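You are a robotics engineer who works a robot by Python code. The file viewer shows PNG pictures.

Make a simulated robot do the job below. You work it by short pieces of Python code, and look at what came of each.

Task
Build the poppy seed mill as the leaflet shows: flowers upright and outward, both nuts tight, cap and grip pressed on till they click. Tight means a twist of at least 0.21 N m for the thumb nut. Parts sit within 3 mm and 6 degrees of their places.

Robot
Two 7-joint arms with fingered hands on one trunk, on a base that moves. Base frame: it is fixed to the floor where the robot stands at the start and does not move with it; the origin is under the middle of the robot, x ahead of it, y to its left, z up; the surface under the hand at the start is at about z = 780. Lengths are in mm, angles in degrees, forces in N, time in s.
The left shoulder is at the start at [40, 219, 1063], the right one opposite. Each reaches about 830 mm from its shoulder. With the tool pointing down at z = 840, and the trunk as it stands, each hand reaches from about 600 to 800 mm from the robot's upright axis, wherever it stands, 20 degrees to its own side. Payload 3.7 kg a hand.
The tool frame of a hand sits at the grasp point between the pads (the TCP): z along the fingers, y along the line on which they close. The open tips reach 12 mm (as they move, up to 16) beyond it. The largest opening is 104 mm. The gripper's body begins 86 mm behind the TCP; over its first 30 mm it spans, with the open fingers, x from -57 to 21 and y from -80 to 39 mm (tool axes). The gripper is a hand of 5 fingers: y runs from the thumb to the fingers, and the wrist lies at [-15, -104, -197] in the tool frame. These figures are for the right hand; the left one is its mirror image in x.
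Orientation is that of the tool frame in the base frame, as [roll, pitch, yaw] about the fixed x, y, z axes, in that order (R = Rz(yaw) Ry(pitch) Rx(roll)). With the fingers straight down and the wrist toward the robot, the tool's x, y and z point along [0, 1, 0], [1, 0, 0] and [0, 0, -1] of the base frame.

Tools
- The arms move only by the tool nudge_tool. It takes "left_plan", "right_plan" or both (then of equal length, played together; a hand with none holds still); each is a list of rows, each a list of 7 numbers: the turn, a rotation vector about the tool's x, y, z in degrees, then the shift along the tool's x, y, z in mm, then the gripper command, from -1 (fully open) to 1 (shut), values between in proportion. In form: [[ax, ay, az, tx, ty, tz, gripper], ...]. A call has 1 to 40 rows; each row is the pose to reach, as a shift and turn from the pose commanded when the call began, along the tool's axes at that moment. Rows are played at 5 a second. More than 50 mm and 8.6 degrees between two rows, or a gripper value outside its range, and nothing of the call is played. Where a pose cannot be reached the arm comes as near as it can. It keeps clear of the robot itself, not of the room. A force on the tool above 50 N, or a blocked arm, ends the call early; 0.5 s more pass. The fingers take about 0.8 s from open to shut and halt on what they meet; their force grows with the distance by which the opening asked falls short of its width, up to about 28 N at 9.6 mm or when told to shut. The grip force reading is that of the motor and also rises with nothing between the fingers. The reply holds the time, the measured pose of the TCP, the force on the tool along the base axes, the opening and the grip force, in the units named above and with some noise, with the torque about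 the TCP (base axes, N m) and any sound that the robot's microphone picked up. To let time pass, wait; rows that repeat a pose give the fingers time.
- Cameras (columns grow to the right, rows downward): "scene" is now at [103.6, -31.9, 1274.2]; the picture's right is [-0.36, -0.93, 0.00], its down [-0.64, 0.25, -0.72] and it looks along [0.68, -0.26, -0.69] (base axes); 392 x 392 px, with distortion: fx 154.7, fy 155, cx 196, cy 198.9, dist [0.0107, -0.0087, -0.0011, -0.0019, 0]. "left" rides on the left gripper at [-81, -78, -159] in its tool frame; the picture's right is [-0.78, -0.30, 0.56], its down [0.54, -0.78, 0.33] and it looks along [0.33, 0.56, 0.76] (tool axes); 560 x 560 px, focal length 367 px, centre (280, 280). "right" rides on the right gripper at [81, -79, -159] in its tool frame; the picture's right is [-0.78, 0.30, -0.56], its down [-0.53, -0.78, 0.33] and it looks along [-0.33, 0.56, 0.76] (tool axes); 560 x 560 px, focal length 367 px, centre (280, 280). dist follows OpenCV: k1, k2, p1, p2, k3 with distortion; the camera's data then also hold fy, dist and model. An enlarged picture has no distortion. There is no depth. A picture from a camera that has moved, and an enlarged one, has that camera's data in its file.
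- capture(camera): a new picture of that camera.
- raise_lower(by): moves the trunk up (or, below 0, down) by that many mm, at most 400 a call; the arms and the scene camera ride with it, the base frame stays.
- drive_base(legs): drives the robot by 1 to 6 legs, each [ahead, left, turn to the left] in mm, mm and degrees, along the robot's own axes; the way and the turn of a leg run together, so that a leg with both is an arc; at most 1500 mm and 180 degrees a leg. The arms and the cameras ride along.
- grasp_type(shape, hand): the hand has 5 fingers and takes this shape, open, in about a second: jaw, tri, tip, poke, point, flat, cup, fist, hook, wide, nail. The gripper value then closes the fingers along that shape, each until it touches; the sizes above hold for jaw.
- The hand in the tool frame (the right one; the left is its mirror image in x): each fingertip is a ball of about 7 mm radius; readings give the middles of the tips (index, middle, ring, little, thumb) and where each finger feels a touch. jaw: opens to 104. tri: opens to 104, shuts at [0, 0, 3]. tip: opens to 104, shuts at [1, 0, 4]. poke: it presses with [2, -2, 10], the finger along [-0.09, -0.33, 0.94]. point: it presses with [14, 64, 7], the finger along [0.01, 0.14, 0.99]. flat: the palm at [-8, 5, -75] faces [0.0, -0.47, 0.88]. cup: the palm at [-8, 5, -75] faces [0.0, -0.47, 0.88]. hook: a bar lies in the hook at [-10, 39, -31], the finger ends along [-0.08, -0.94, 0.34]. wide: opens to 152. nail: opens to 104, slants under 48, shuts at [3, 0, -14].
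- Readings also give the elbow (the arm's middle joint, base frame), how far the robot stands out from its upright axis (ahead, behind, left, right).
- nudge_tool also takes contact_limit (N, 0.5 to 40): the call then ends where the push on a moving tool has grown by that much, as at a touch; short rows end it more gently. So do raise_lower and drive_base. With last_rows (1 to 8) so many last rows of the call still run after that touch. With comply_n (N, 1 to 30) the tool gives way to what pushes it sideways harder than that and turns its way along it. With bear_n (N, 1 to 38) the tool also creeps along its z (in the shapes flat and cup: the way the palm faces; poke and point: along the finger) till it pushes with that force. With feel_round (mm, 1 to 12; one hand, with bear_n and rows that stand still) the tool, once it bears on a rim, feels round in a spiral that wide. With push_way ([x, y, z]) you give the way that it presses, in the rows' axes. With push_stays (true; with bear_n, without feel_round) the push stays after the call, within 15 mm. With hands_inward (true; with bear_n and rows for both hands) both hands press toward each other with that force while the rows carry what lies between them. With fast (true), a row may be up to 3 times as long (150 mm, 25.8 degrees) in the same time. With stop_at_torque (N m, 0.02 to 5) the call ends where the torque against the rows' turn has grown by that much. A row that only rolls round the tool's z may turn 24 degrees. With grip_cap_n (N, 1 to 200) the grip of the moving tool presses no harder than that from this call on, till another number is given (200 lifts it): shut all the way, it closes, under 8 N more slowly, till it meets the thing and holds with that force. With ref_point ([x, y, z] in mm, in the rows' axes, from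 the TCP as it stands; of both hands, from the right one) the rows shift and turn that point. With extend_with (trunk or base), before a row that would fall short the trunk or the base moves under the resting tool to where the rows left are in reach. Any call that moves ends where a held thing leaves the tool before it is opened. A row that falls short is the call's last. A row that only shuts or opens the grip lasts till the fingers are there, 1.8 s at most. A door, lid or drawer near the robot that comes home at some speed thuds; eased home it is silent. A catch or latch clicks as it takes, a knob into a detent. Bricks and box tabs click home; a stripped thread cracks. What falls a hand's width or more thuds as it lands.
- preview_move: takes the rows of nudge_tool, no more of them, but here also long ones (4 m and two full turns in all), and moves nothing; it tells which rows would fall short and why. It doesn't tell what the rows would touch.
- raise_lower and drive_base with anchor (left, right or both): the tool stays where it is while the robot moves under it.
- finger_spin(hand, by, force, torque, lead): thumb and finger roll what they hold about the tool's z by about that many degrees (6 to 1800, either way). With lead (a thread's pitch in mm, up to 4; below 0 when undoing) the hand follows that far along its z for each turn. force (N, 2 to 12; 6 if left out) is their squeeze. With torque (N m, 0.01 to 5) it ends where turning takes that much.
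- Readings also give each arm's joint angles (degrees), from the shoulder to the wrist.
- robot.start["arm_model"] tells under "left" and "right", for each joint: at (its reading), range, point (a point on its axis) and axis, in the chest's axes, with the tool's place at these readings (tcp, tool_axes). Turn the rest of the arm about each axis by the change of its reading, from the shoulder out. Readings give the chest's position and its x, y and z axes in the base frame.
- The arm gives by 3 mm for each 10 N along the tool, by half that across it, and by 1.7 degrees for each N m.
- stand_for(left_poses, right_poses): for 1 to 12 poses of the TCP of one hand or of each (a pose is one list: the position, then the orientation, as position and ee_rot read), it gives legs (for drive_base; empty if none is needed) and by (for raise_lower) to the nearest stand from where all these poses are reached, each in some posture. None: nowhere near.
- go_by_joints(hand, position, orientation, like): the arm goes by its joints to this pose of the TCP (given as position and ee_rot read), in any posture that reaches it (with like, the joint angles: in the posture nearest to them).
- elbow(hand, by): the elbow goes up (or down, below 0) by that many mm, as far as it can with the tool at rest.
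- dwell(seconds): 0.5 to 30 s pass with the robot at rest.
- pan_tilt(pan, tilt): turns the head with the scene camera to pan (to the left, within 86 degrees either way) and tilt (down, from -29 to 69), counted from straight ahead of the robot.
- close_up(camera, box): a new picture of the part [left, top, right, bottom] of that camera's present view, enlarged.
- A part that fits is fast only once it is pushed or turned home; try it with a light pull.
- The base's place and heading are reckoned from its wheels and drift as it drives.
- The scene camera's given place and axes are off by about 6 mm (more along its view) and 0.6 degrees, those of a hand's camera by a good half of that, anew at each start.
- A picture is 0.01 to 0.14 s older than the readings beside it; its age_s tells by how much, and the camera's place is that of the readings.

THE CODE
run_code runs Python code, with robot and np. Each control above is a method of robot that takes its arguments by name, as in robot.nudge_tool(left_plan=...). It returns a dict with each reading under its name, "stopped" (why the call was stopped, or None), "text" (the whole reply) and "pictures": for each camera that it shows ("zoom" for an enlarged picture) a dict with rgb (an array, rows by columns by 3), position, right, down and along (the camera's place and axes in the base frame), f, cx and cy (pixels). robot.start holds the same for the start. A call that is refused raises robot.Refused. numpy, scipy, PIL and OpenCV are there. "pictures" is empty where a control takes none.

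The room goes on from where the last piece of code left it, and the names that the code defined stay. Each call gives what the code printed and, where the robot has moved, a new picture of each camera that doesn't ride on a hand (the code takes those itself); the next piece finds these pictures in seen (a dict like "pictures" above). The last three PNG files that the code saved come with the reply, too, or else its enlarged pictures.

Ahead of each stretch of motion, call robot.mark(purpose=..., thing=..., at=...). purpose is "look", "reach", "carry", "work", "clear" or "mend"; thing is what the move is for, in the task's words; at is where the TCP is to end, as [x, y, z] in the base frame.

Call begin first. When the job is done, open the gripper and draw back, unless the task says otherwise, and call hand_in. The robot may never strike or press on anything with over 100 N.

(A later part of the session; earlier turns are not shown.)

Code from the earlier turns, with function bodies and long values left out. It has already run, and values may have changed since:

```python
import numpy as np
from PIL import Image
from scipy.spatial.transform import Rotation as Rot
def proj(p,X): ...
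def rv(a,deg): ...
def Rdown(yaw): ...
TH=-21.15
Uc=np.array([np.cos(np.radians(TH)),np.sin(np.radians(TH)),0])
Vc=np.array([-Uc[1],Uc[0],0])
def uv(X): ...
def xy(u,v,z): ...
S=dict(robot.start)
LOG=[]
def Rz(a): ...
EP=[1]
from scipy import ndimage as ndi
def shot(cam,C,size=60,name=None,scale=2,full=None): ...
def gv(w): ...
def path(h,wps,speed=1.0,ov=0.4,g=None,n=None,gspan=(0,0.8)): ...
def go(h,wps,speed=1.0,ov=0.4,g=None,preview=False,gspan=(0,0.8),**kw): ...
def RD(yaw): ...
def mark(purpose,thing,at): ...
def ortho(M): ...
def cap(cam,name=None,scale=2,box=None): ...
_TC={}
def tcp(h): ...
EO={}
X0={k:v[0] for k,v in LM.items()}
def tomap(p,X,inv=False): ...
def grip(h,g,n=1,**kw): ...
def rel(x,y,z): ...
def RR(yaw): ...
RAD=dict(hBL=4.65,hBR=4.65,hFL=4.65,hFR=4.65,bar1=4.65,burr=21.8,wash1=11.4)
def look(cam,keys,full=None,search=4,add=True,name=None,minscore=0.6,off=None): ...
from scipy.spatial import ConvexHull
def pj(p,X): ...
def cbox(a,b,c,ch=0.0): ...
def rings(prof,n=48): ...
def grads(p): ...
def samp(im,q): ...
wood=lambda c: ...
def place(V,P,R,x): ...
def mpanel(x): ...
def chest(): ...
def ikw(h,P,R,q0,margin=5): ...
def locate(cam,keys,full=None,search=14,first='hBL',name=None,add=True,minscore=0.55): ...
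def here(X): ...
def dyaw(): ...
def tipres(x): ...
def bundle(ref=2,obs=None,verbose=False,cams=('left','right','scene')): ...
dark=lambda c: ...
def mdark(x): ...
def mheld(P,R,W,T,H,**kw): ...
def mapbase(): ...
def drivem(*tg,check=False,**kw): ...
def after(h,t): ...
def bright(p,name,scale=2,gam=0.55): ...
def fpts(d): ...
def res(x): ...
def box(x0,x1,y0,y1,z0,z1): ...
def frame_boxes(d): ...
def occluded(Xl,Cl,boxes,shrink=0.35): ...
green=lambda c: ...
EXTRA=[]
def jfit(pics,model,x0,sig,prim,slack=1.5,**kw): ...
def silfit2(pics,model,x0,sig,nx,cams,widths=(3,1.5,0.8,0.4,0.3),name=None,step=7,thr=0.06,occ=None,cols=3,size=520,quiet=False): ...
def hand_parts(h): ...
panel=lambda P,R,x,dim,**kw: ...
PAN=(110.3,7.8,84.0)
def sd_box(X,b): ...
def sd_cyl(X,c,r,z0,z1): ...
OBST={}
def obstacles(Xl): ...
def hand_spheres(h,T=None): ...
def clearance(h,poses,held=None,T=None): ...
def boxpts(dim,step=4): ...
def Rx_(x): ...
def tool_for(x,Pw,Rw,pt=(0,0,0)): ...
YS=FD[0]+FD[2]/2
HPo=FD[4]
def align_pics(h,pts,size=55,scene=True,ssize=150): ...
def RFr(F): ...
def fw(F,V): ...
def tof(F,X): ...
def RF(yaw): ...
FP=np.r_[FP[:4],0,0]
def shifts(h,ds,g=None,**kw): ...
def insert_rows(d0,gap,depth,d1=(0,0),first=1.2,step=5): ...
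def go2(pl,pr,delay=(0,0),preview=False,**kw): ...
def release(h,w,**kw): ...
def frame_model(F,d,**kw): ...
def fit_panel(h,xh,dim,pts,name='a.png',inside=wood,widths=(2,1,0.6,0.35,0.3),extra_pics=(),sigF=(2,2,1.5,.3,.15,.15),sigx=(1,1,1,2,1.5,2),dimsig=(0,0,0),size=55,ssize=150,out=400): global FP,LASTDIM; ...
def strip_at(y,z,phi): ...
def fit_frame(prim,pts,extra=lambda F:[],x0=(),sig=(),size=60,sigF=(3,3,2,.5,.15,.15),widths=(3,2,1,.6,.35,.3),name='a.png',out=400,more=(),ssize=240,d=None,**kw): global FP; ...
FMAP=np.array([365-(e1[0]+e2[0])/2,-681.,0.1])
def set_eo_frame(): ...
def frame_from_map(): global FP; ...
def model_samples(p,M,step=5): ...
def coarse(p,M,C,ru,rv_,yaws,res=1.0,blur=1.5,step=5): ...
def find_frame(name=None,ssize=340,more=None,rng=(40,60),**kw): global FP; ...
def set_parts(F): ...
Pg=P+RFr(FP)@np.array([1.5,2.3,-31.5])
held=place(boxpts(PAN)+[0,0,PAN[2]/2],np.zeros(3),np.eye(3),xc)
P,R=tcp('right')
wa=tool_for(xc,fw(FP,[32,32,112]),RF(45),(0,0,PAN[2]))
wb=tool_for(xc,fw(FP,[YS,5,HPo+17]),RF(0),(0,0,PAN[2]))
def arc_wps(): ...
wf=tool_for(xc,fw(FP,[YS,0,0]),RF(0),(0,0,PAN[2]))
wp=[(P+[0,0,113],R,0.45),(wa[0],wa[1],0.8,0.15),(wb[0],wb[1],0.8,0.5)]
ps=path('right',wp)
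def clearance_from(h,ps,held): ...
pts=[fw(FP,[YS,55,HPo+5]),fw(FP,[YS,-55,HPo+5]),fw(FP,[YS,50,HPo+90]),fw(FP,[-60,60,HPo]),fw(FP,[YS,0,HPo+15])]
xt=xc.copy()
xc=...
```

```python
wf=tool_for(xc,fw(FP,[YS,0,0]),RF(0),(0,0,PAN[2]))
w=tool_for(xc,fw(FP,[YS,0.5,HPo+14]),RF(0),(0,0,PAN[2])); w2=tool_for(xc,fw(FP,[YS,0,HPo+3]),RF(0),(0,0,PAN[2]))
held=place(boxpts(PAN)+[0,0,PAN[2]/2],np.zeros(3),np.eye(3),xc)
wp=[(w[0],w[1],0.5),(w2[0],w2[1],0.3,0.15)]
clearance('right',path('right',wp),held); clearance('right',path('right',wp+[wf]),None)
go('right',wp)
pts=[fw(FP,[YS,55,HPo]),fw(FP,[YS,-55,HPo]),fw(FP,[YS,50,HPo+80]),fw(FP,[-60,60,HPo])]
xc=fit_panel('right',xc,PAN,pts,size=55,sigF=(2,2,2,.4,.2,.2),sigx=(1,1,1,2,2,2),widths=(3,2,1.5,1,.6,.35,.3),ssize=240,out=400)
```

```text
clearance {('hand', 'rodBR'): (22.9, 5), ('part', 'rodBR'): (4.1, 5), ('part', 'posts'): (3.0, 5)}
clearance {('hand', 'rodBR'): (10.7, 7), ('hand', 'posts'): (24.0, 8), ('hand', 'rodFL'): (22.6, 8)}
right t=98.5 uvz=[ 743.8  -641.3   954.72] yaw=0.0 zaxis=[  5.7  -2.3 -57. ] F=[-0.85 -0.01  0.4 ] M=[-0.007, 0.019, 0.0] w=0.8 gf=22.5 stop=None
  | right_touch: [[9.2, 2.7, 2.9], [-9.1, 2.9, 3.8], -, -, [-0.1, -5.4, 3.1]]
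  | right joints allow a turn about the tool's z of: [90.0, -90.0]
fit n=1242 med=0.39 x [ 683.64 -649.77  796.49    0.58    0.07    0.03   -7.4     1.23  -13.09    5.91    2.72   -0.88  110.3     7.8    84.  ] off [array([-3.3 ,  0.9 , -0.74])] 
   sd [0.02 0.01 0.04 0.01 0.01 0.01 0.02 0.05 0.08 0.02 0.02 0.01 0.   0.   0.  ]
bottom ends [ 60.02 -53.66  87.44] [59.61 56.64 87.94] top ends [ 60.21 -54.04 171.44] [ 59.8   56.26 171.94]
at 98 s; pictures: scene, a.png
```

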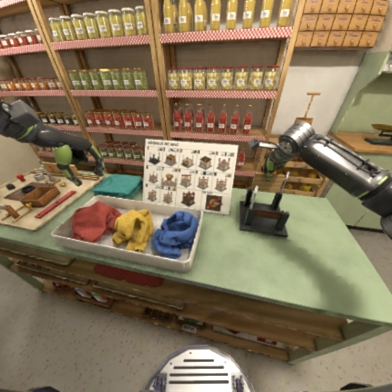

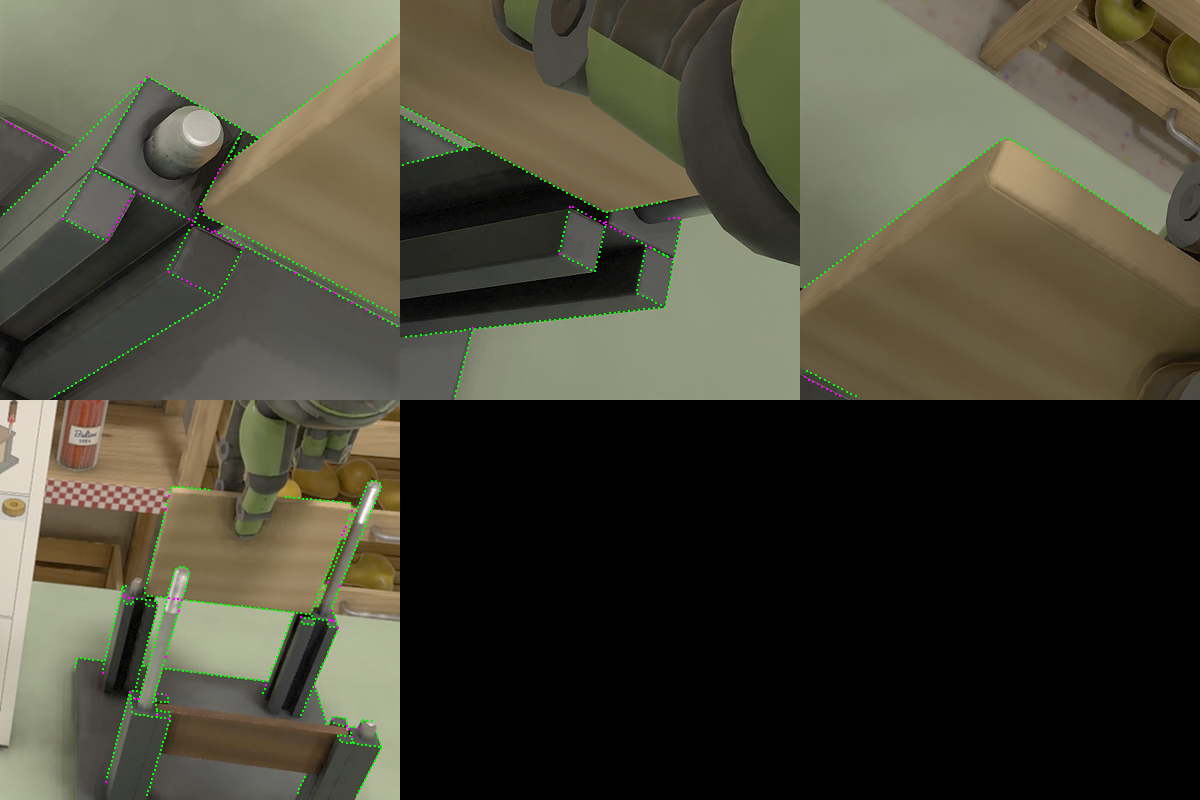

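```python
P0_=tcp('right')[0]
r=shifts('right',[[0.3,-1.65,-0.3]]*2+[[0.3,-1.7,-z] for z in (1.5,2.7,3.9,5.1,6.3)],contact_limit=2.5)
xc=fit_panel('right',xc,PAN,pts,size=55,sigF=(2,2,2,.4,.2,.2),sigx=(1,1,1,2,2,2),widths=(3,2,1.5,1,.6,.35,.3),ssize=240,out=400)
```

```text
right t=100.5 uvz=[ 744.07 -643.59  950.33] yaw=0.0 zaxis=[  5.7  -2.5 -57. ] F=[-0.6   0.73  0.6 ] M=[-0.022, 0.002, 0.04] w=0.6 gf=22.2 stop=stopped in row 7 (right hand): the force on the tool changed by as much as was asked; the commanded pose now lies on the row's line, as far along as the tool got
  | right_touch: [[10.2, 1.7, 2.5], [-6.7, 3.1, 4.5], -, -, [1.3, -5.1, 3.6]]
  | right joints allow a turn about the tool's z of: [90.0, -90.0]
  | stopped in row 7 (right hand): the force on the tool changed by as much as was asked; the commanded pose now lies on the row's line, as far along as the tool got
fit n=1148 med=0.38 x [ 683.88 -650.16  795.62    0.56   -0.     -0.02   -6.36    0.93  -13.54    5.67    1.89   -0.68  110.3     7.8    84.  ] off [array([-3.14,  1.08, -0.22])] 
   sd [0.02 0.01 0.04 0.01 0.01 0.02 0.02 0.05 0.09 0.02 0.02 0.02 0.   0.   0.  ]
bottom ends [ 59.81 -55.81  85.09] [59.77 54.49 83.94] top ends [ 59.8  -54.94 169.08] [ 59.76  55.36 167.94]
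at 101 s; pictures: scene, a.png
```

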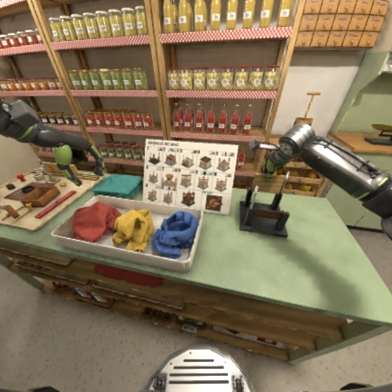

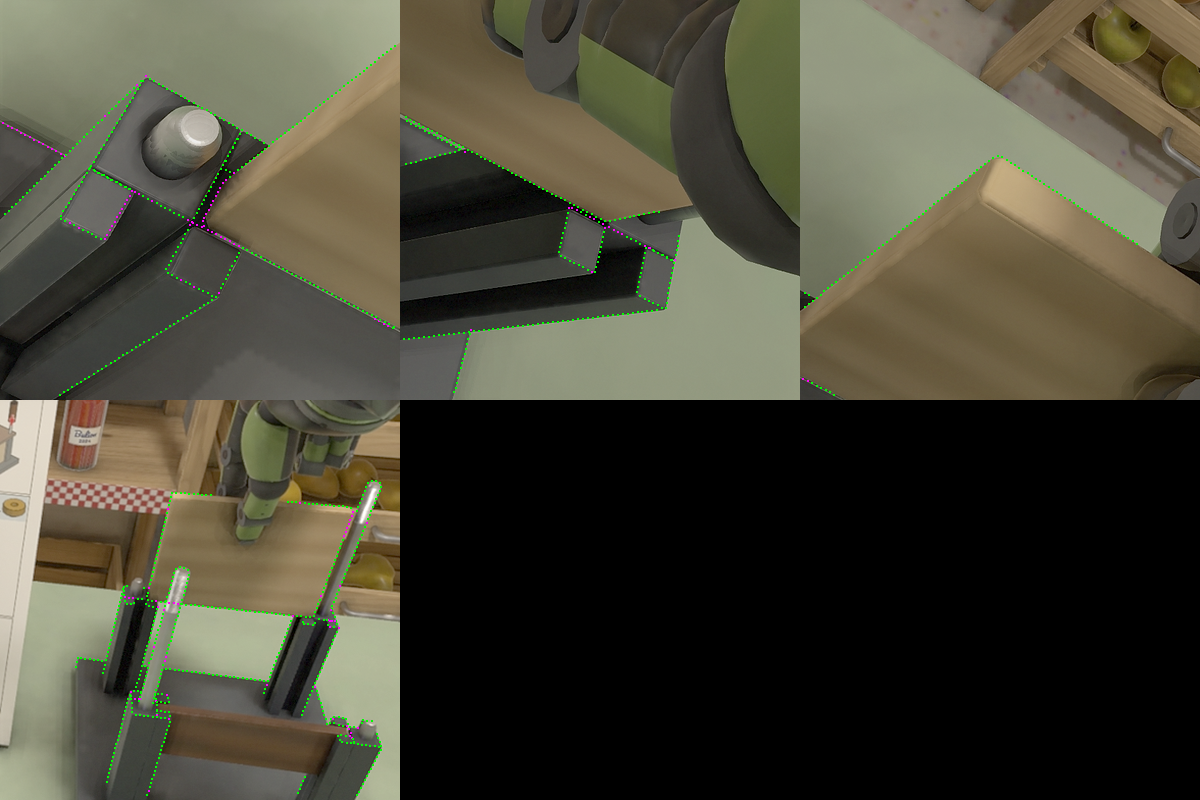

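```python
r=shifts('right',[[0.15,0.4,0.4],[0.3,0.8,0.4],[0.3,0.8,0.2]]+[[0.3,0.8,-z] for z in (1,2.2,3.4,4.6,6)],contact_limit=2.5)
xc=fit_panel('right',xc,PAN,pts,size=55,sigF=(2,2,2,.4,.2,.2),sigx=(1,1,1,2,2,2),widths=(3,2,1.5,1,.6,.35,.3),ssize=240,out=300)
```

```text
right t=102.6 uvz=[ 745.37 -642.96  943.92] yaw=0.1 zaxis=[  6.   -2.2 -56.9] F=[-0.04  0.95  0.1 ] M=[0.01, 0.057, 0.01] w=0.6 gf=22.1 stop=None
  | right_touch: [[10.1, 2.4, 3.6], [-7.6, 2.7, 4.3], -, -, [1.3, -5.1, 3.3]]
  | right joints allow a turn about the tool's z of: [90.0, -90.0]
fit n=1049 med=0.37 x [ 684.45 -648.6   795.17    0.66    0.09    0.01   -6.92    1.25  -12.95    6.52    3.05   -0.67  110.3     7.8    84.  ] off [array([-4.44, -0.15,  0.9 ])] 
   sd [0.02 0.01 0.05 0.01 0.02 0.03 0.02 0.06 0.1  0.03 0.02 0.02 0.   0.   0.  ]
bottom ends [ 60.08 -55.49  77.37] [60.04 54.81 78.7 ] top ends [ 60.77 -56.5  161.36] [ 60.74  53.8  162.69]
at 103 s; pictures: scene, a.png
```

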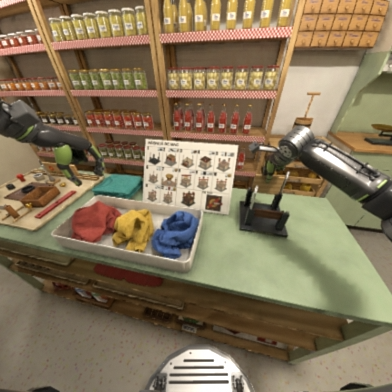

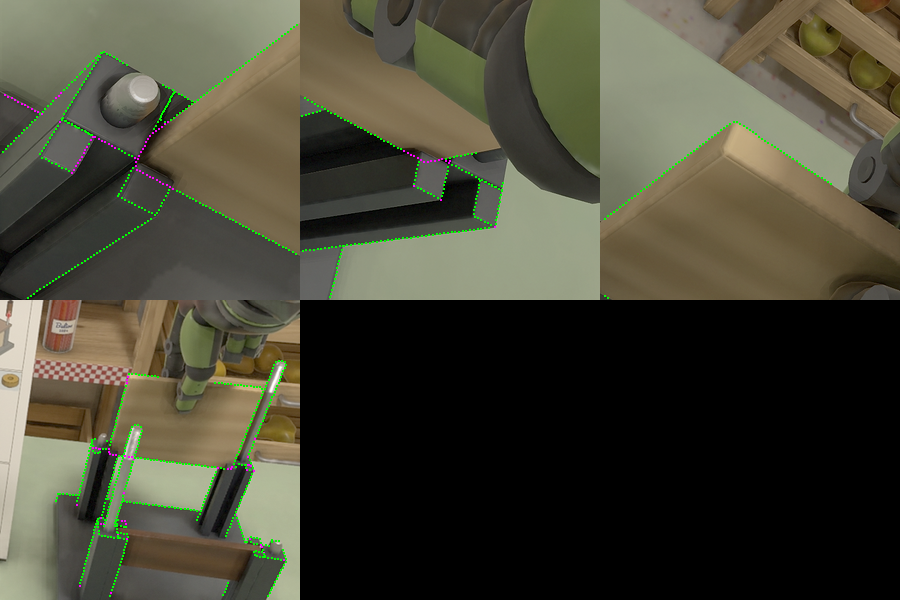

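```python
def slide(h,depth,d1,limit=6,over=1.2):
    P0_=tcp(h)[0]; zs=list(np.arange(3,depth-4,4.8))+[depth-3,depth-1.2,depth+over/2,depth+over]
    r=shifts(h,[[d1[0]*min(1,z/(0.6*depth)),d1[1]*min(1,z/(0.6*depth)),-z] for z in zs],contact_limit=limit); print('went',uv(tcp(h)[0]-P0_)); return r
slide('right',78,(-0.6,1.2))
pz=shot('scene',fw(FP,[0,0,70]),200); bright(pz,'a.png',2,0.7)
```

```text
right t=106.6 uvz=[ 742.93 -640.82  866.27] yaw=0.1 zaxis=[  6.2  -2.2 -56.9] F=[1.32 1.58 1.7 ] M=[0.03, 0.033, 0.04] w=2.1 gf=22.1 stop=None
  | right_touch: [[8.2, 2.4, 3.5], [-10.3, 3.8, 4.0], -, -, [-0.3, -4.5, 3.5]]
  | right joints allow a turn about the tool's z of: [90.0, -90.0]
went [ -2.44   2.13 -77.64]
at 107 s; pictures: scene, a.png
```

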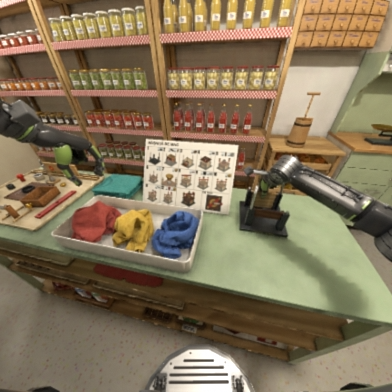

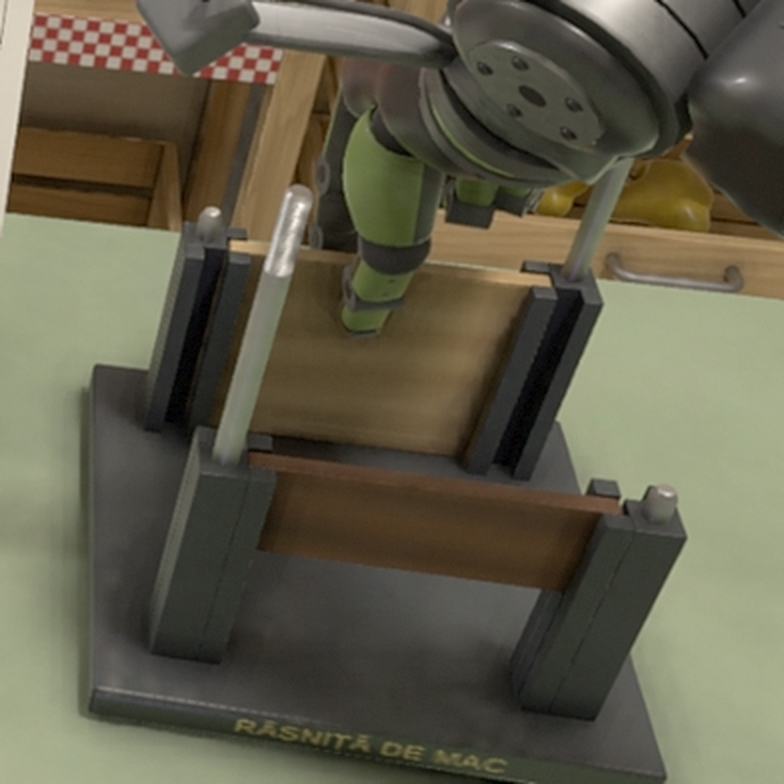

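```python
release('right',28,thing='rear flower panel')
P,R=tcp('right')
wp=[(P+[0,0,150]+RFr(FP)@[0,8,0],R,0.7),(rel(530,-220,1045),RR(-10),1.0,0.3)]
ps=path('right',wp); clearance('right',ps); mark('clear','rear flower panel',wp[-1][0]); go('right',wp,g=gv(44))
EXTRA[:]=[box(-64,-56.2,-55.3,55.3,48.3,84.8),box(56.2,64,-55.2,55.2,0,84)]; OBST['rear']=lambda X:sd_box(X,box(56.2,64,-55.2,55.2,0,84))
pz=shot('scene',fw(FP,[0,0,70]),200); bright(pz,'b.png',1.5,0.7)
tg=[25,620,20]; mark('reach','flower panel',after('right',tg)); drivem(tg)
def tray_model(keys=('hBL','hBR','hFL','hFR','bar1','bar2','bar3','burr')):
    return [dict(V=here(X0[k])+rings([(RAD[k],0)],16),kind='loop') for k in keys]
def find_tray(keys,cams=('scene',),rng=(50,80)):
    p=shot('scene',here(np.mean([X0[k] for k in keys],0)),520); C=here(np.mean([X0[k] for k in keys],0))
    b=coarse(p,tray_model(keys),C,rng[0],rng[1],np.arange(-3,3.1,1),1.5,blur=1,step=2); print('coarse',np.round(b,2))
    def upd_eo(A,Bm):  # A present points, Bm map points
        a0,b0=A.mean(0),Bm.mean(0); a,b_=A-a0,Bm-b0; th=np.arctan2((a[:,0]*b_[:,1]-a[:,1]*b_[:,0]).sum(),(a[:,:2]*b_[:,:2]).sum()); t=b0-Rot.from_rotvec([0,0,th]).as_matrix()@a0; EO[EP[0]]=np.array([t[0],t[1],th])
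    Bm=np.array([X0[k] for k in keys]); A=(np.array([here(x) for x in Bm])-C)@Rz(b[3]).T+C+b[1]*Uc+b[2]*Vc; upd_eo(A,Bm)
    o=look('scene',keys,search=4,add=False,minscore=0.55,name='a.png'); upd_eo(np.array([f['X'] for f in o.values()]),np.array([X0[k] for k in o])); print('base on map',mapbase())
find_tray(('hBL','hBR','hFL','hFR','bar1','bar2','bar3'))
```

```text
right t=108.1 uvz=[ 742.7  -642.67  863.92] yaw=-0.0 zaxis=[  6.   -2.2 -56.9] F=[-0.6  -0.12  0.1 ] M=[0.011, 0.026, 0.02] w=28.9 gf=0.0 stop=None
  | left_mean force: [0.02, -0.15, -0.03]
  | right_mean force: [0.33, 0.59, 0.49]
  | right joints allow a turn about the tool's z of: [90.0, -90.0]
clearance {('hand', 'rodFL'): (21.8, 1), ('hand', 'rodBR'): (8.5, 1), ('hand', 'posts'): (23.2, 1)}
right t=111.0 uvz=[ 623.95 -609.95 1042.63] yaw=3.8 zaxis=[  0.3  -0.3 -57.3] F=[ 0.6  -0.73  0.1 ] M=[-0.018, 0.047, -0.05] w=43.4 gf=0.1 stop=None
  | right joints allow a turn about the tool's z of: [110.0, -120.0]
legs [[303.6, 1124.7, 7.0]] umax 60
-> [ 43.79 623.32  18.33] t 117.5 stopped None
coarse [  0.95  -5.   -11.     1.  ]
hBL scene d [-2.96  1.54  0.  ] 4.42 0.79
hBR scene d [-1.3   1.83  0.  ] 4.42 0.78
hFL scene d [-2.75  0.43  0.  ] 4.54 0.78
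hFR scene d [-1.53  0.53  0.  ] 4.63 0.77
bar1 scene d [0.27 1.59 0.  ] 4.37 0.79
bar2 scene d [-0.05  0.64  0.  ] 6.22 0.78
bar3 scene d [ 0.25 -0.34  0.  ] 4.45 0.79
base on map [ 55.91 648.54  16.77]
at 118 s; pictures: scene, b.png, a.png
```

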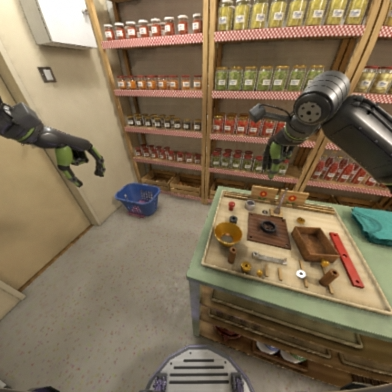

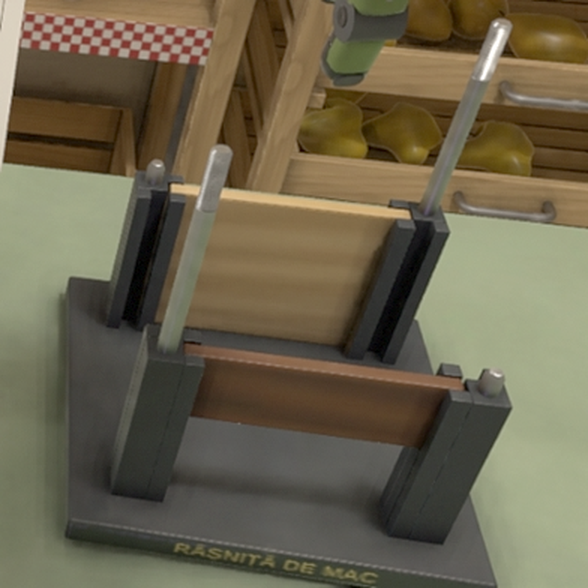

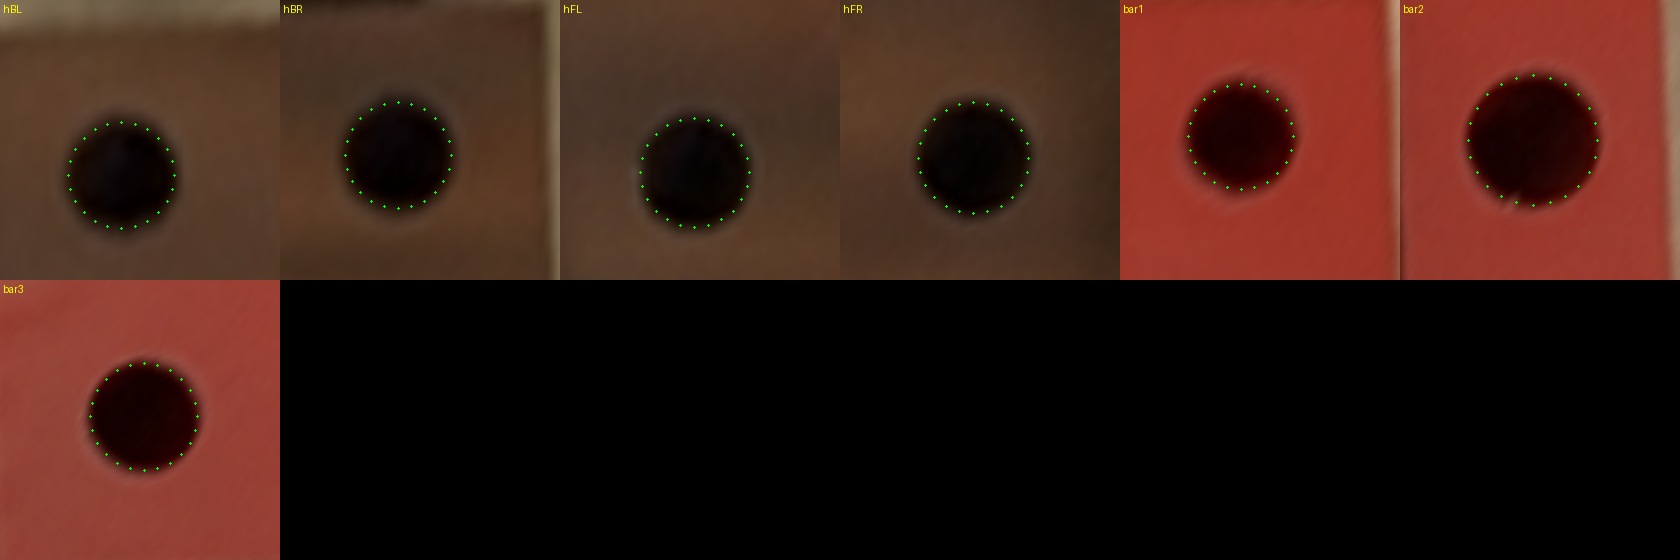

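```python
def tray_obst(X):
    q=np.array([uv(tomap({'ep':EP[0]},x)) for x in X]) if len(X)<3 else (X@Rot.from_rotvec([0,0,EO[EP[0]][2]]).as_matrix().T+[EO[EP[0]][0],EO[EP[0]][1],0])@Rz(TH)
    return {k:f(q) for k,f in TOB.items()}
TOB={'shaft':lambda q:sd_cyl(q,(742,491),7,783,927),'floor':lambda q:q[:,2]-783.5,'hopper':lambda q:sd_cyl(q,(545,690),56,783,840)}
def tclear(h,poses,held=None,T=None,skip=0):
    hs=hand_spheres(h,T); P0,R0=tcp(h); ps=[(P0,R0)]+[(p[0],p[1]) for p in poses]; best={}
    for i in range(1+skip,len(ps)):
        for t in (0.33,0.66,1):
            P=ps[i-1][0]*(1-t)+ps[i][0]*t; R=ortho(ps[i-1][1]*(1-t)+ps[i][1]*t)
            for nm,X,r in [('hand',hs[:,:3],hs[:,3])]+([('part',held,0)] if held is not None else []):
                for k,d in tray_obst(X@R.T+P).items():
                    v=(d-r).min()
                    if v<best.get((nm,k),(30,))[0]: best[(nm,k)]=(round(float(v),1),i)
    print('clearance',best); return best
print(uv(X0['fl2']),uv(X0['fl3']))
def RM(yaw): return RD(yaw+dyaw())
c3=uv(X0['fl3']); Pg=here(xy(c3[0]+3.5,c3[1]+6,855)); Rg=RM(0)
wp=[(Pg+[0,0,75],Rg),(Pg,Rg,0.5,0.25)]
tclear('right',path('right',wp)); go('right',wp,preview=True)
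mark('reach','flower panel',Pg); go('right',wp,g=gv(32))
cap('right','a.png',1.5)
```

```text
[811.12 548.66 835.27] [811.27 424.46 835.06]
clearance {('hand', 'shaft'): (23.3, 7)}
15 every row is in reach
right fingertips at the last pose, as now bent (base frame): [[944.0, 136.0, 852.0], [938.0, 119.0, 852.0], [899.0, 116.0, 911.0], [894.0, 105.0, 918.0], [885.0, 147.0, 853.0]]
right t=121.0 uvz=[799.52 457.96 854.55] yaw=2.4 zaxis=[  0.1   0.1 -57.3] F=[ 0.39 -0.17  0.3 ] M=[0.021, 0.029, 0.02] w=30.7 gf=0.1 stop=None
  | right joints allow a turn about the tool's z of: [70.0, -50.0]
at 121 s; pictures: scene, a.png
```

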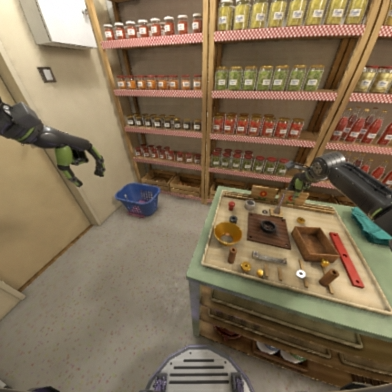

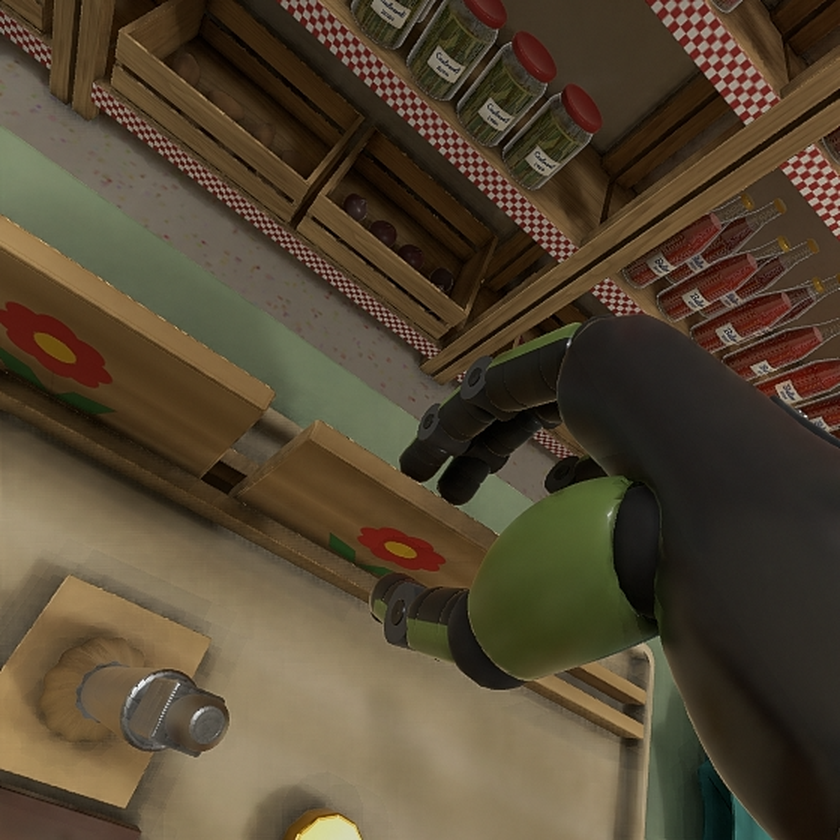

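```python
ZS=cap('right','b.png',1.5,[50,415,170,535])
o=look('right',['fl3','fl2'],search=5,add=False)
grip('right',1,grip_cap_n=16); print(S['right_touch'])
P,R=tcp('right'); xc=np.array([-6,0,-13,3,1,0.]); held=place(boxpts(PAN)+[0,0,PAN[2]/2],np.zeros(3),np.eye(3),xc)
wp=[(P+[0,0,150],R,0.7),(rel(500,-230,1075),RR(60),1,0.35)]
tclear('right',path('right',wp),held,skip=3); mark('carry','flower panel',wp[-1][0]); go('right',wp)
tg=[35,362,-20]; mark('reach','flower panel',after('left',tg)); drivem([20,600,-20],tg,check=True); drivem(tg,check=True)
```

```text
fl3 right d [0.   1.58 1.34] 6.23 0.51
fl2 right d [-0.    1.15  0.72] 5.85 0.52
right t=122.7 uvz=[799.6  457.97 854.  ] yaw=2.4 zaxis=[  0.    0.1 -57.3] F=[1.01 0.71 0.3 ] M=[-0.004, 0.009, 0.01] w=0.2 gf=16.1 stop=None
  | left_mean force: [0.01, -0.09, 0.23]
  | right_mean force: [-0.06, -0.23, 0.31]
  | right_touch: [[9.1, 3.4, 3.9], [-10.5, 5.0, 4.0], -, -, [0.9, -3.9, 2.9]]
  | right joints allow a turn about the tool's z of: [70.0, -50.0]
  tips [[8.7, 9.3, 4.7], [-10.6, 8.3, 5.0], [-24.6, -7.4, -60.4], [-35.9, -7.6, -66.0], [-0.6, -7.8, 2.8]]
[[9.1, 3.4, 3.9], [-10.5, 5.0, 4.0], None, None, [0.9, -3.9, 2.9]]
clearance {('part', 'shaft'): (21.7, 11)}
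right t=127.5 uvz=[ 583.34  592.86 1078.15] yaw=78.5 zaxis=[ -0.1  -0.3 -57.3] F=[-1.37  0.22 -0.2 ] M=[-0.019, -0.007, -0.03] w=0.3 gf=16.4 stop=None
  | right_touch: [[8.1, 4.0, 3.9], [-9.4, 5.0, 4.1], -, -, [-1.4, -3.3, 3.3]]
  | right joints allow a turn about the tool's z of: [180.0, -60.0]
legs [[-35.1, -50.4, -36.8], [95.5, -218.5, 0.0]] umax 56
legs [[-13.1, -292.0, -36.8]] umax 70
at 128 s; pictures: scene, b.png
```

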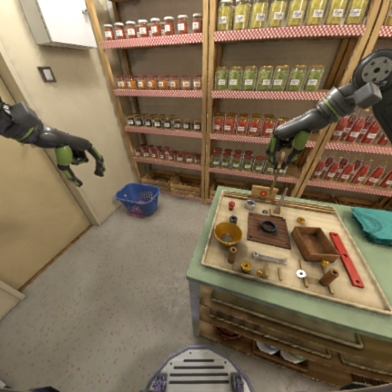

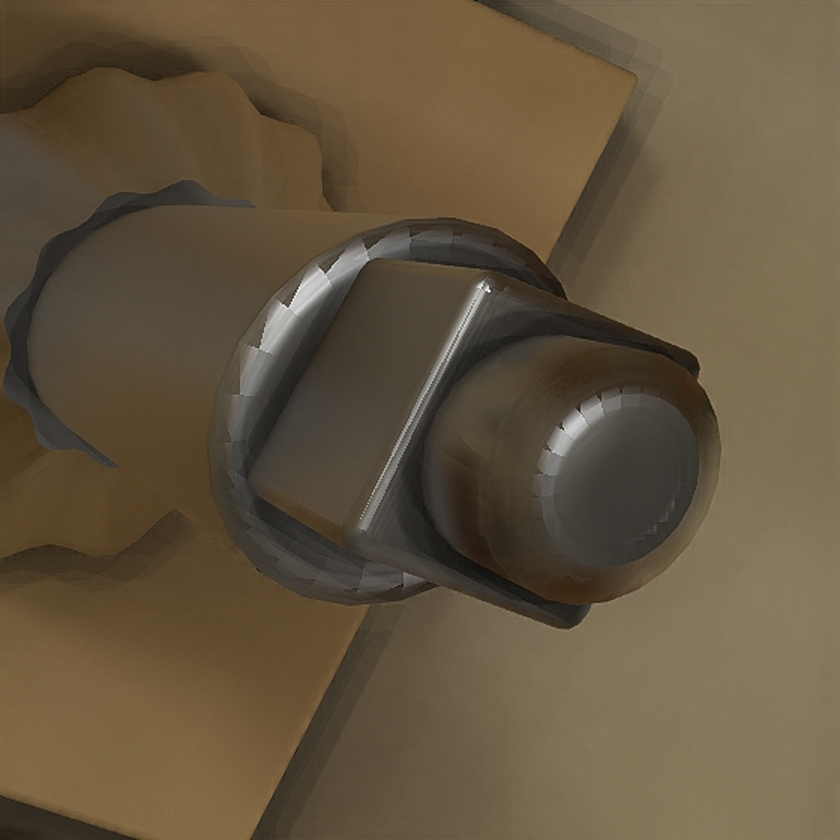

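```python
drivem([28,362,-20]); find_tray(('hBL','hBR','hFL','hFR','bar1','bar3'),rng=(25,30))
c2=uv(X0['fl2']); Pg=here(xy(c2[0]+4.5,c2[1],855)); Rg=RM(0)
wp=[(Pg+[0,0,110],Rg),(Pg,Rg,0.5,0.25)]
tclear('left',path('left',wp)); go('left',wp,preview=True)
```

```text
legs [[-20.2, -292.2, -36.8]] umax 67
-> [ 37.26 364.35 -19.73] t 130.1 stopped None
  | right_touch: [[9.4, 4.0, 3.6], [-9.8, 5.3, 3.5], -, -, [-1.6, -3.4, 2.7]]
coarse [1. 2. 0. 0.]
hBL scene d [ 0.74 -0.77  0.  ] 4.53 0.79
hBR scene d [ 0.41 -0.51  0.  ] 4.45 0.78
hFL scene d [1.14 0.39 0.  ] 4.67 0.78
hFR scene d [0.35 0.47 0.  ] 4.68 0.75
bar1 scene d [-1.51 -0.64  0.  ] 4.31 0.79
bar3 scene d [-1.25  0.7   0.  ] 4.44 0.81
base on map [ 35.94 360.06 -19.29]
clearance {}
17 every row is in reach
left fingertips at the last pose, as now bent (base frame): [[979.0, 231.0, 852.0], [985.0, 248.0, 852.0], [956.0, 276.0, 912.0], [959.0, 286.0, 918.0], [926.0, 260.0, 853.0]]
at 130 s; pictures: scene, a.png
```

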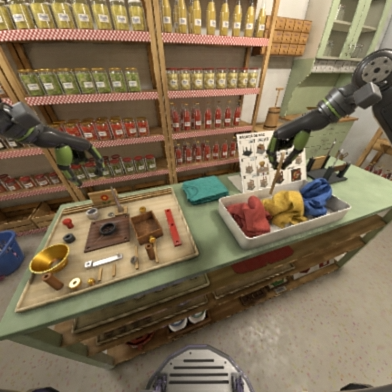

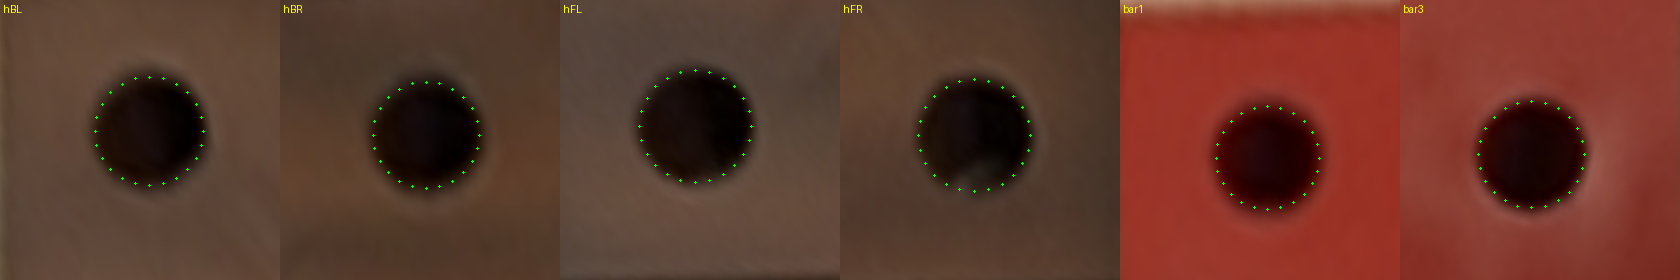

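```python
mark('reach','flower panel',Pg); go('left',wp,g=gv(32))
o=look('left',['fl2'],search=6,add=False)
grip('left',1,grip_cap_n=14); print(S['left_touch'])
assert S['left_touch'][0] and S['left_touch'][4]
P,R=tcp('left'); xa=np.array([0,-1,-13,2,0,0.]); held=place(boxpts(PAN)+[0,0,PAN[2]/2],np.zeros(3),np.eye(3),xa)
wp=[(P+[0,0,150],R,0.7),(rel(500,250,1080),RR(-50),1,0.35)]
b=tclear('left',path('left',wp),held,skip=3); assert all(v[0]>8 for v in b.values())
mark('carry','flower panel',wp[-1][0]); go('left',wp)
tg=[30,-722,-14]; mark('carry','side flower panels',after('left',tg)); drivem(tg)
find_frame('a.png',more=set_parts)
```

```text
left t=134.0 uvz=[799.72 575.23 853.14] yaw=1.5 zaxis=[ -0.1   0.  -57.3] F=[-0.97 -0.27  0.  ] M=[-0.035, 0.008, 0.01] w=32.7 gf=0.0 stop=None
  | right_touch: [[8.6, 4.6, 3.7], [-10.3, 4.9, 4.5], -, -, [-1.7, -2.4, 2.8]]
  | left joints allow a turn about the tool's z of: [40.0, -60.0]
fl2 left d [-0.   -0.85 -0.61] 6.29 0.57
left t=135.7 uvz=[799.75 575.14 853.34] yaw=1.5 zaxis=[ -0.1   0.  -57.3] F=[-0.08 -0.35  0.  ] M=[0.002, 0.022, 0.02] w=4.1 gf=12.8 stop=None
  | left_mean force: [0.09, 0.09, 0.04]
  | left_touch: [[-8.8, 0.2, 3.6], [8.3, 0.5, 5.2], -, -, [0.3, -8.6, 2.6]]
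  | right_mean force: [0.03, -0.09, -0.45]
  | right_touch: [[8.6, 3.8, 3.6], [-10.2, 5.0, 3.8], -, -, [-1.1, -2.8, 3.2]]
  | left joints allow a turn about the tool's z of: [40.0, -60.0]
  tips [[-8.6, 5.5, 3.2], [8.9, 6.0, 4.9], [25.0, -6.4, -56.1], [36.3, -8.3, -62.1], [0.4, -14.9, 2.8]]
[[-8.8, 0.2, 3.6], [8.3, 0.5, 5.2], None, None, [0.3, -8.6, 2.6]]
clearance {('part', 'shaft'): (21.3, 10)}
left t=140.8 uvz=[ 577.35  451.96 1082.34] yaw=-67.5 zaxis=[  0.1  -0.5 -57.3] F=[-0.34 -0.24 -0.2 ] M=[-0.017, 0.015, 0.02] w=2.1 gf=14.1 stop=None
  | left_touch: [[-8.9, -0.2, 4.3], [9.8, 1.2, 4.2], -, -, [0.7, -6.4, 1.8]]
  | right_touch: [[8.4, 5.1, 3.5], [-9.9, 4.7, 4.1], -, -, [-0.9, -3.3, 3.7]]
  | left joints allow a turn about the tool's z of: [60.0, -170.0]
legs [[304.3, -1038.7, 5.3]] umax 36
-> [  29.77 -704.95  -13.89] t 146.5 stopped None
  | left_touch: [[-8.7, 0.9, 2.7], [9.4, 0.6, 3.7], -, -, [-1.5, -7.1, 2.2]]
  | right_touch: [[8.0, 5.4, 3.7], [-9.9, 5.0, 3.8], -, -, [-1.1, -3.1, 2.1]]
coarse [ 0.81 -6.   32.    0.  ]
coarse [ 0.86  0.    0.   -0.25]
fit n=624 med=0.36 x [ 693.89 -625.39  794.23    1.68    0.01   -0.01] off [] 
   sd [0.25 0.06 0.19 0.04 0.03 0.05]
base on map [  34.16 -737.93  -13.83]
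at 146 s; pictures: scene, a.png
```

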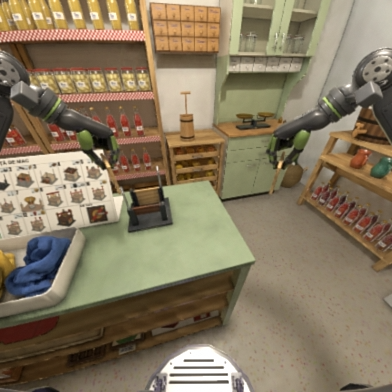

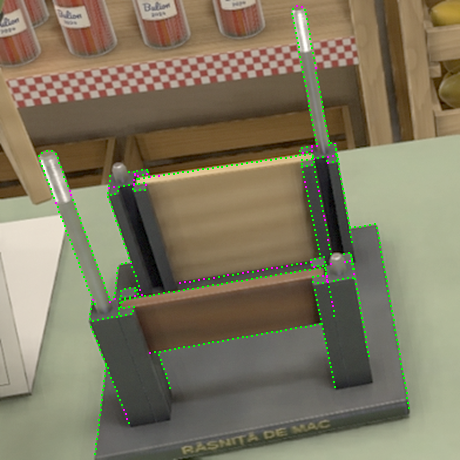

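```python
FMAP[1]=-652; set_eo_frame()
def edge_score(pics,M,blur=1.5):
    tot=0;n=0
    for p in pics:
        X,N=model_samples(p,M,6); q=pj(p,X); W=p['rgb'].shape[0]; k=(q.min(1)>2)&(q.max(1)<W-2)
        for m in M:
            if m.get('nofit'): e=ConvexHull(pj(p,m['V'])).equations; k&=(q@e[:,:2].T+e[:,2]).max(1)>0
        key='gb%g'%blur
        if key not in p: g=np.sqrt(np.asarray(p['rgb']).astype(np.float32)+4); p[key]=(ndi.gaussian_filter(g,(blur,blur,0),order=(0,1,0)),ndi.gaussian_filter(g,(blur,blur,0),order=(1,0,0)))
        gx,gy=samp(p[key][0],q[k]),samp(p[key][1],q[k]); N=N[k]
        tot+=np.tanh(np.maximum(0,np.linalg.norm(gx*N[:,:1]+gy*N[:,1:],axis=1)-np.linalg.norm(gx*N[:,1:]-gy*N[:,:1],axis=1))*blur/0.3).sum(); n+=k.sum()
    return tot/max(n,1)
def held_panel(h,x0,dim=PAN,name='a.png'):
    P,R=tcp(h); HP=hand_parts(h); sx=1 if h=='right' else -1; full=cap(h)
    c=proj(full,P+R@[sx*10,0,30])[0]; wide=cap(h,box=[c[0]-125,c[1]-125,c[0]+125,c[1]+125])
    sc=shot('scene',P+[0,0,-30],150); best=(-1,)
    for rx in np.arange(-4,9.1,1):
        for ry in np.arange(-3,4.1,1.5):
            for dy in (-1.5,0,1.5):
                x=np.array(x0,float); x[3]=rx; x[4]=ry; x[1]+=dy+rx*0.28; x[0]-=ry*0.28; s=edge_score([wide],[panel(P,R,x,dim)]+HP,blur=2.5)
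                if s>best[0]: best=(s,x)
    print('start',best)
    pics=[wide,shot(h,place(np.array([[sx*45,0,45.]]),P,R,best[1])[0],75,full=full),sc]
    return jfit(pics,lambda x:[panel(P,R,x,dim,inside=wood)]+HP,best[1],[1.5,1.5,1,2,2,2],h,name=name,widths=(3,2,1,.6,.35),size=380)
xa=held_panel('left',[0,-3,-14,0,0,0])
```

```text
base on map [  34.16 -708.93  -13.83]
start (np.float64(0.7047472115745921), array([  0.  ,  -5.62, -14.  ,  -4.  ,   0.  ,   0.  ]))
fit n=357 med=0.32 x [ -1.23  -3.58 -15.6   -0.84  -0.98   4.88] off [array([-0.79,  0.8 , -0.27])] 
   sd [0.07 0.2  0.38 0.06 0.04 0.02]
at 146 s; pictures: a.png
```

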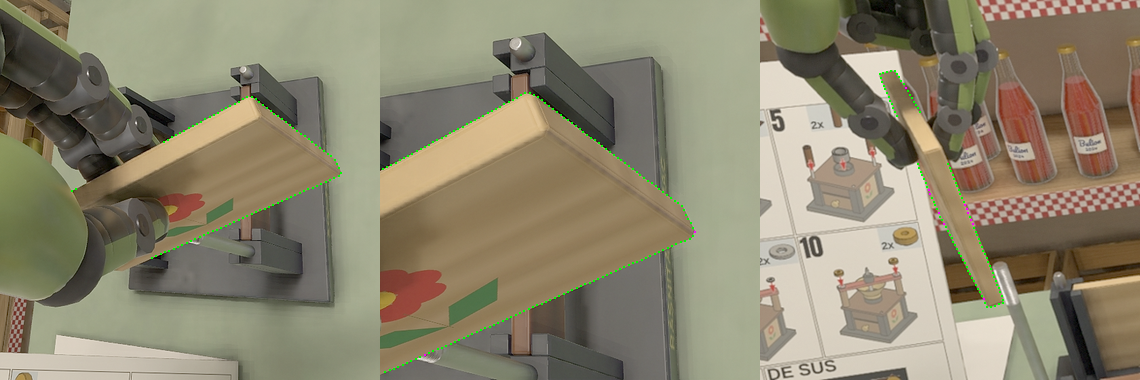

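```python
def left_at(x,z,phi,y=0): return tool_for(xa,fw(FP,[x,YS+y,z]),RFr(FP)@rv([0,1,0],phi)@Rdown(-90),(0,0,PAN[2]))
held=place(boxpts(PAN)+[0,0,PAN[2]/2],np.zeros(3),np.eye(3),xa)
w1=left_at(10,205,1,2); w2=left_at(4,HPo+19,2); w3=left_at(0,0,0)
wp=[(w1[0],w1[1],0.8),(w2[0],w2[1],0.55,0.25)]
b=clearance('left',path('left',wp),held); go('left',wp+[w3],preview=True); assert all(v[0]>4 for v in b.values())
mark('carry','left flower panel',w3[0]); go('left',wp)
pts=[fw(FP,[-55,YS,HPo+5]),fw(FP,[55,YS,HPo+5]),fw(FP,[-50,YS,HPo+90]),fw(FP,[-63,-63,HPo])]
xa=fit_panel('left',xa,PAN,pts,size=60,sigF=(3,3,2,.4,.2,.2),widths=(3,2,1.5,1,.6,.35,.3),ssize=240,out=380)
```

```text
clearance {('part', 'rodFL'): (8.1, 11), ('part', 'posts'): (6.8, 11), ('part', 'rear'): (18.1, 11), ('part', 'strip'): (21.8, 11)}
14 every row is in reach
left fingertips at the last pose, as now bent (base frame): [[434.0, -782.0, 859.0], [451.0, -788.0, 859.0], [467.0, -783.0, 929.0], [479.0, -785.0, 934.0], [446.0, -769.0, 860.0]]
left t=149.4 uvz=[ 701.41 -568.81  966.76] yaw=-83.5 zaxis=[ -0.8   0.7 -57.3] F=[-0.21 -0.29 -0.3 ] M=[-0.032, -0.001, 0.0] w=0.9 gf=14.4 stop=None
  | left_touch: [[-9.2, 0.1, 4.5], [8.8, 0.6, 2.5], -, -, [-0.8, -7.3, 3.3]]
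  | right_touch: [[7.8, 4.5, 4.1], [-10.6, 4.9, 3.7], -, -, [-1.1, -3.6, 4.3]]
  | left joints allow a turn about the tool's z of: [10.0, -180.0]
fit n=1641 med=0.44 x [ 693.6  -625.42  795.59    1.48   -0.13    0.01   -2.36   -3.71  -16.34   -0.02    2.42    2.41  110.3     7.8    84.  ] off [array([ 0.95,  0.03, -2.01])] 
   sd [0.01 0.01 0.02 0.01 0.01 0.01 0.03 0.06 0.11 0.02 0.02 0.01 0.   0.   0.  ]
bottom ends [-45.83  58.42 102.11] [ 64.3   63.41 105.41] top ends [-48.28  56.95 186.06] [ 61.86  61.94 189.36]
at 149 s; pictures: scene, a.png
```

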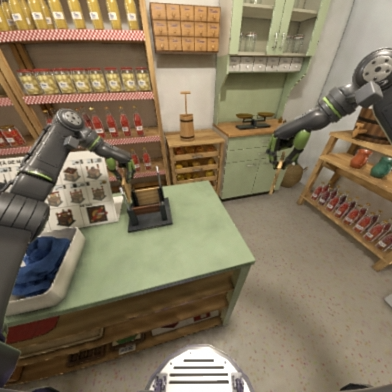

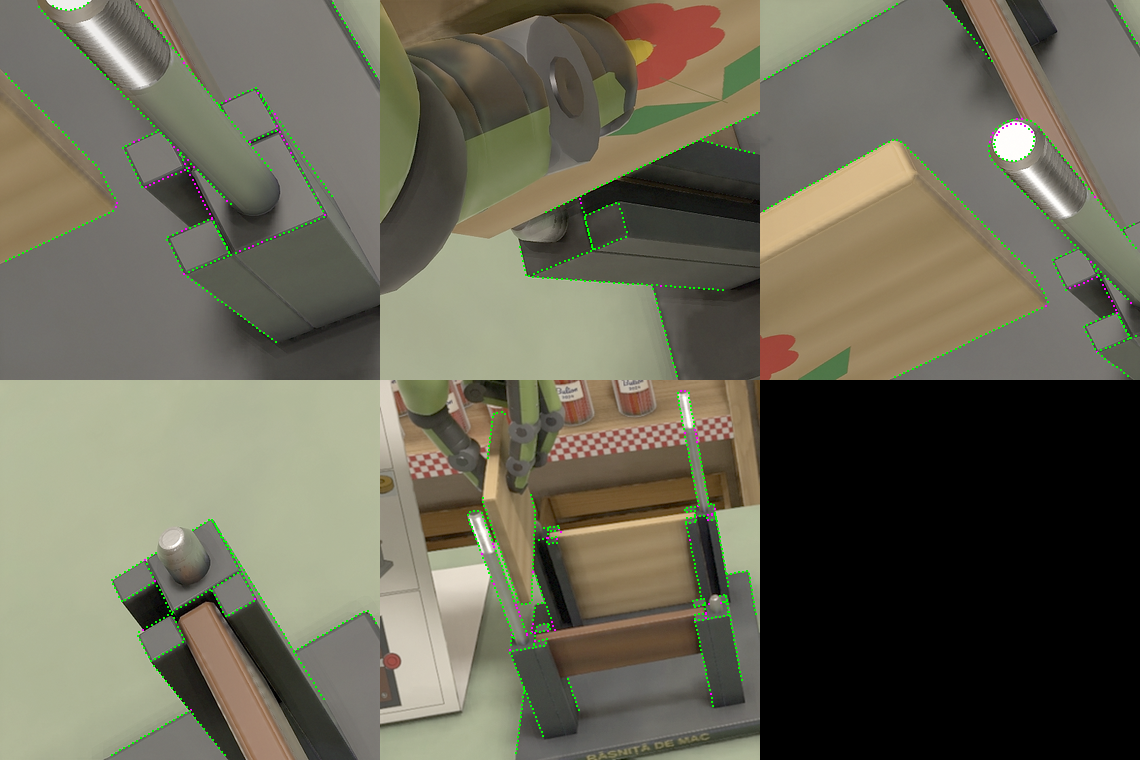

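```python
w=left_at(0,HPo+16,2); w2=left_at(-0.7,HPo+5,2)
go('left',[(w[0],w[1],0.5),(w2[0],w2[1],0.3,0.15)])
pts=[fw(FP,[-55,YS,HPo]),fw(FP,[55,YS,HPo]),fw(FP,[-50,YS,HPo+80]),fw(FP,[-63,-63,HPo])]
xa=fit_panel('left',xa,PAN,pts,size=55,sigF=(2,2,2,.4,.2,.2),widths=(3,2,1.5,1,.6,.35,.3),ssize=240,out=380)
```

```text
left t=150.5 uvz=[ 695.3  -567.95  952.21] yaw=-86.0 zaxis=[ -4.5  -0.1 -57.1] F=[-0.06 -0.13 -0.6 ] M=[0.022, -0.002, 0.02] w=1.9 gf=14.1 stop=None
  | left_touch: [[-7.6, -0.4, 4.2], [8.7, 1.0, 3.4], -, -, [-0.1, -7.1, 3.0]]
  | right_touch: [[7.8, 3.2, 4.3], [-9.9, 4.6, 3.0], -, -, [-0.8, -3.7, 3.1]]
  | left joints allow a turn about the tool's z of: [0.0, -180.0]
fit n=1597 med=0.46 x [ 692.7  -625.87  795.25    1.5    -0.13   -0.08   -1.61   -3.68  -16.36   -0.44    1.43    2.13  110.3     7.8    84.  ] off [array([ 1.89,  0.47, -1.94])] 
   sd [0.01 0.01 0.02 0.01 0.01 0.01 0.03 0.07 0.12 0.02 0.02 0.01 0.   0.   0.  ]
bottom ends [-55.88  60.49  92.66] [54.25 61.18 86.66] top ends [-51.32  60.91 176.54] [ 58.82  61.6  170.54]
at 151 s; pictures: scene, a.png
```

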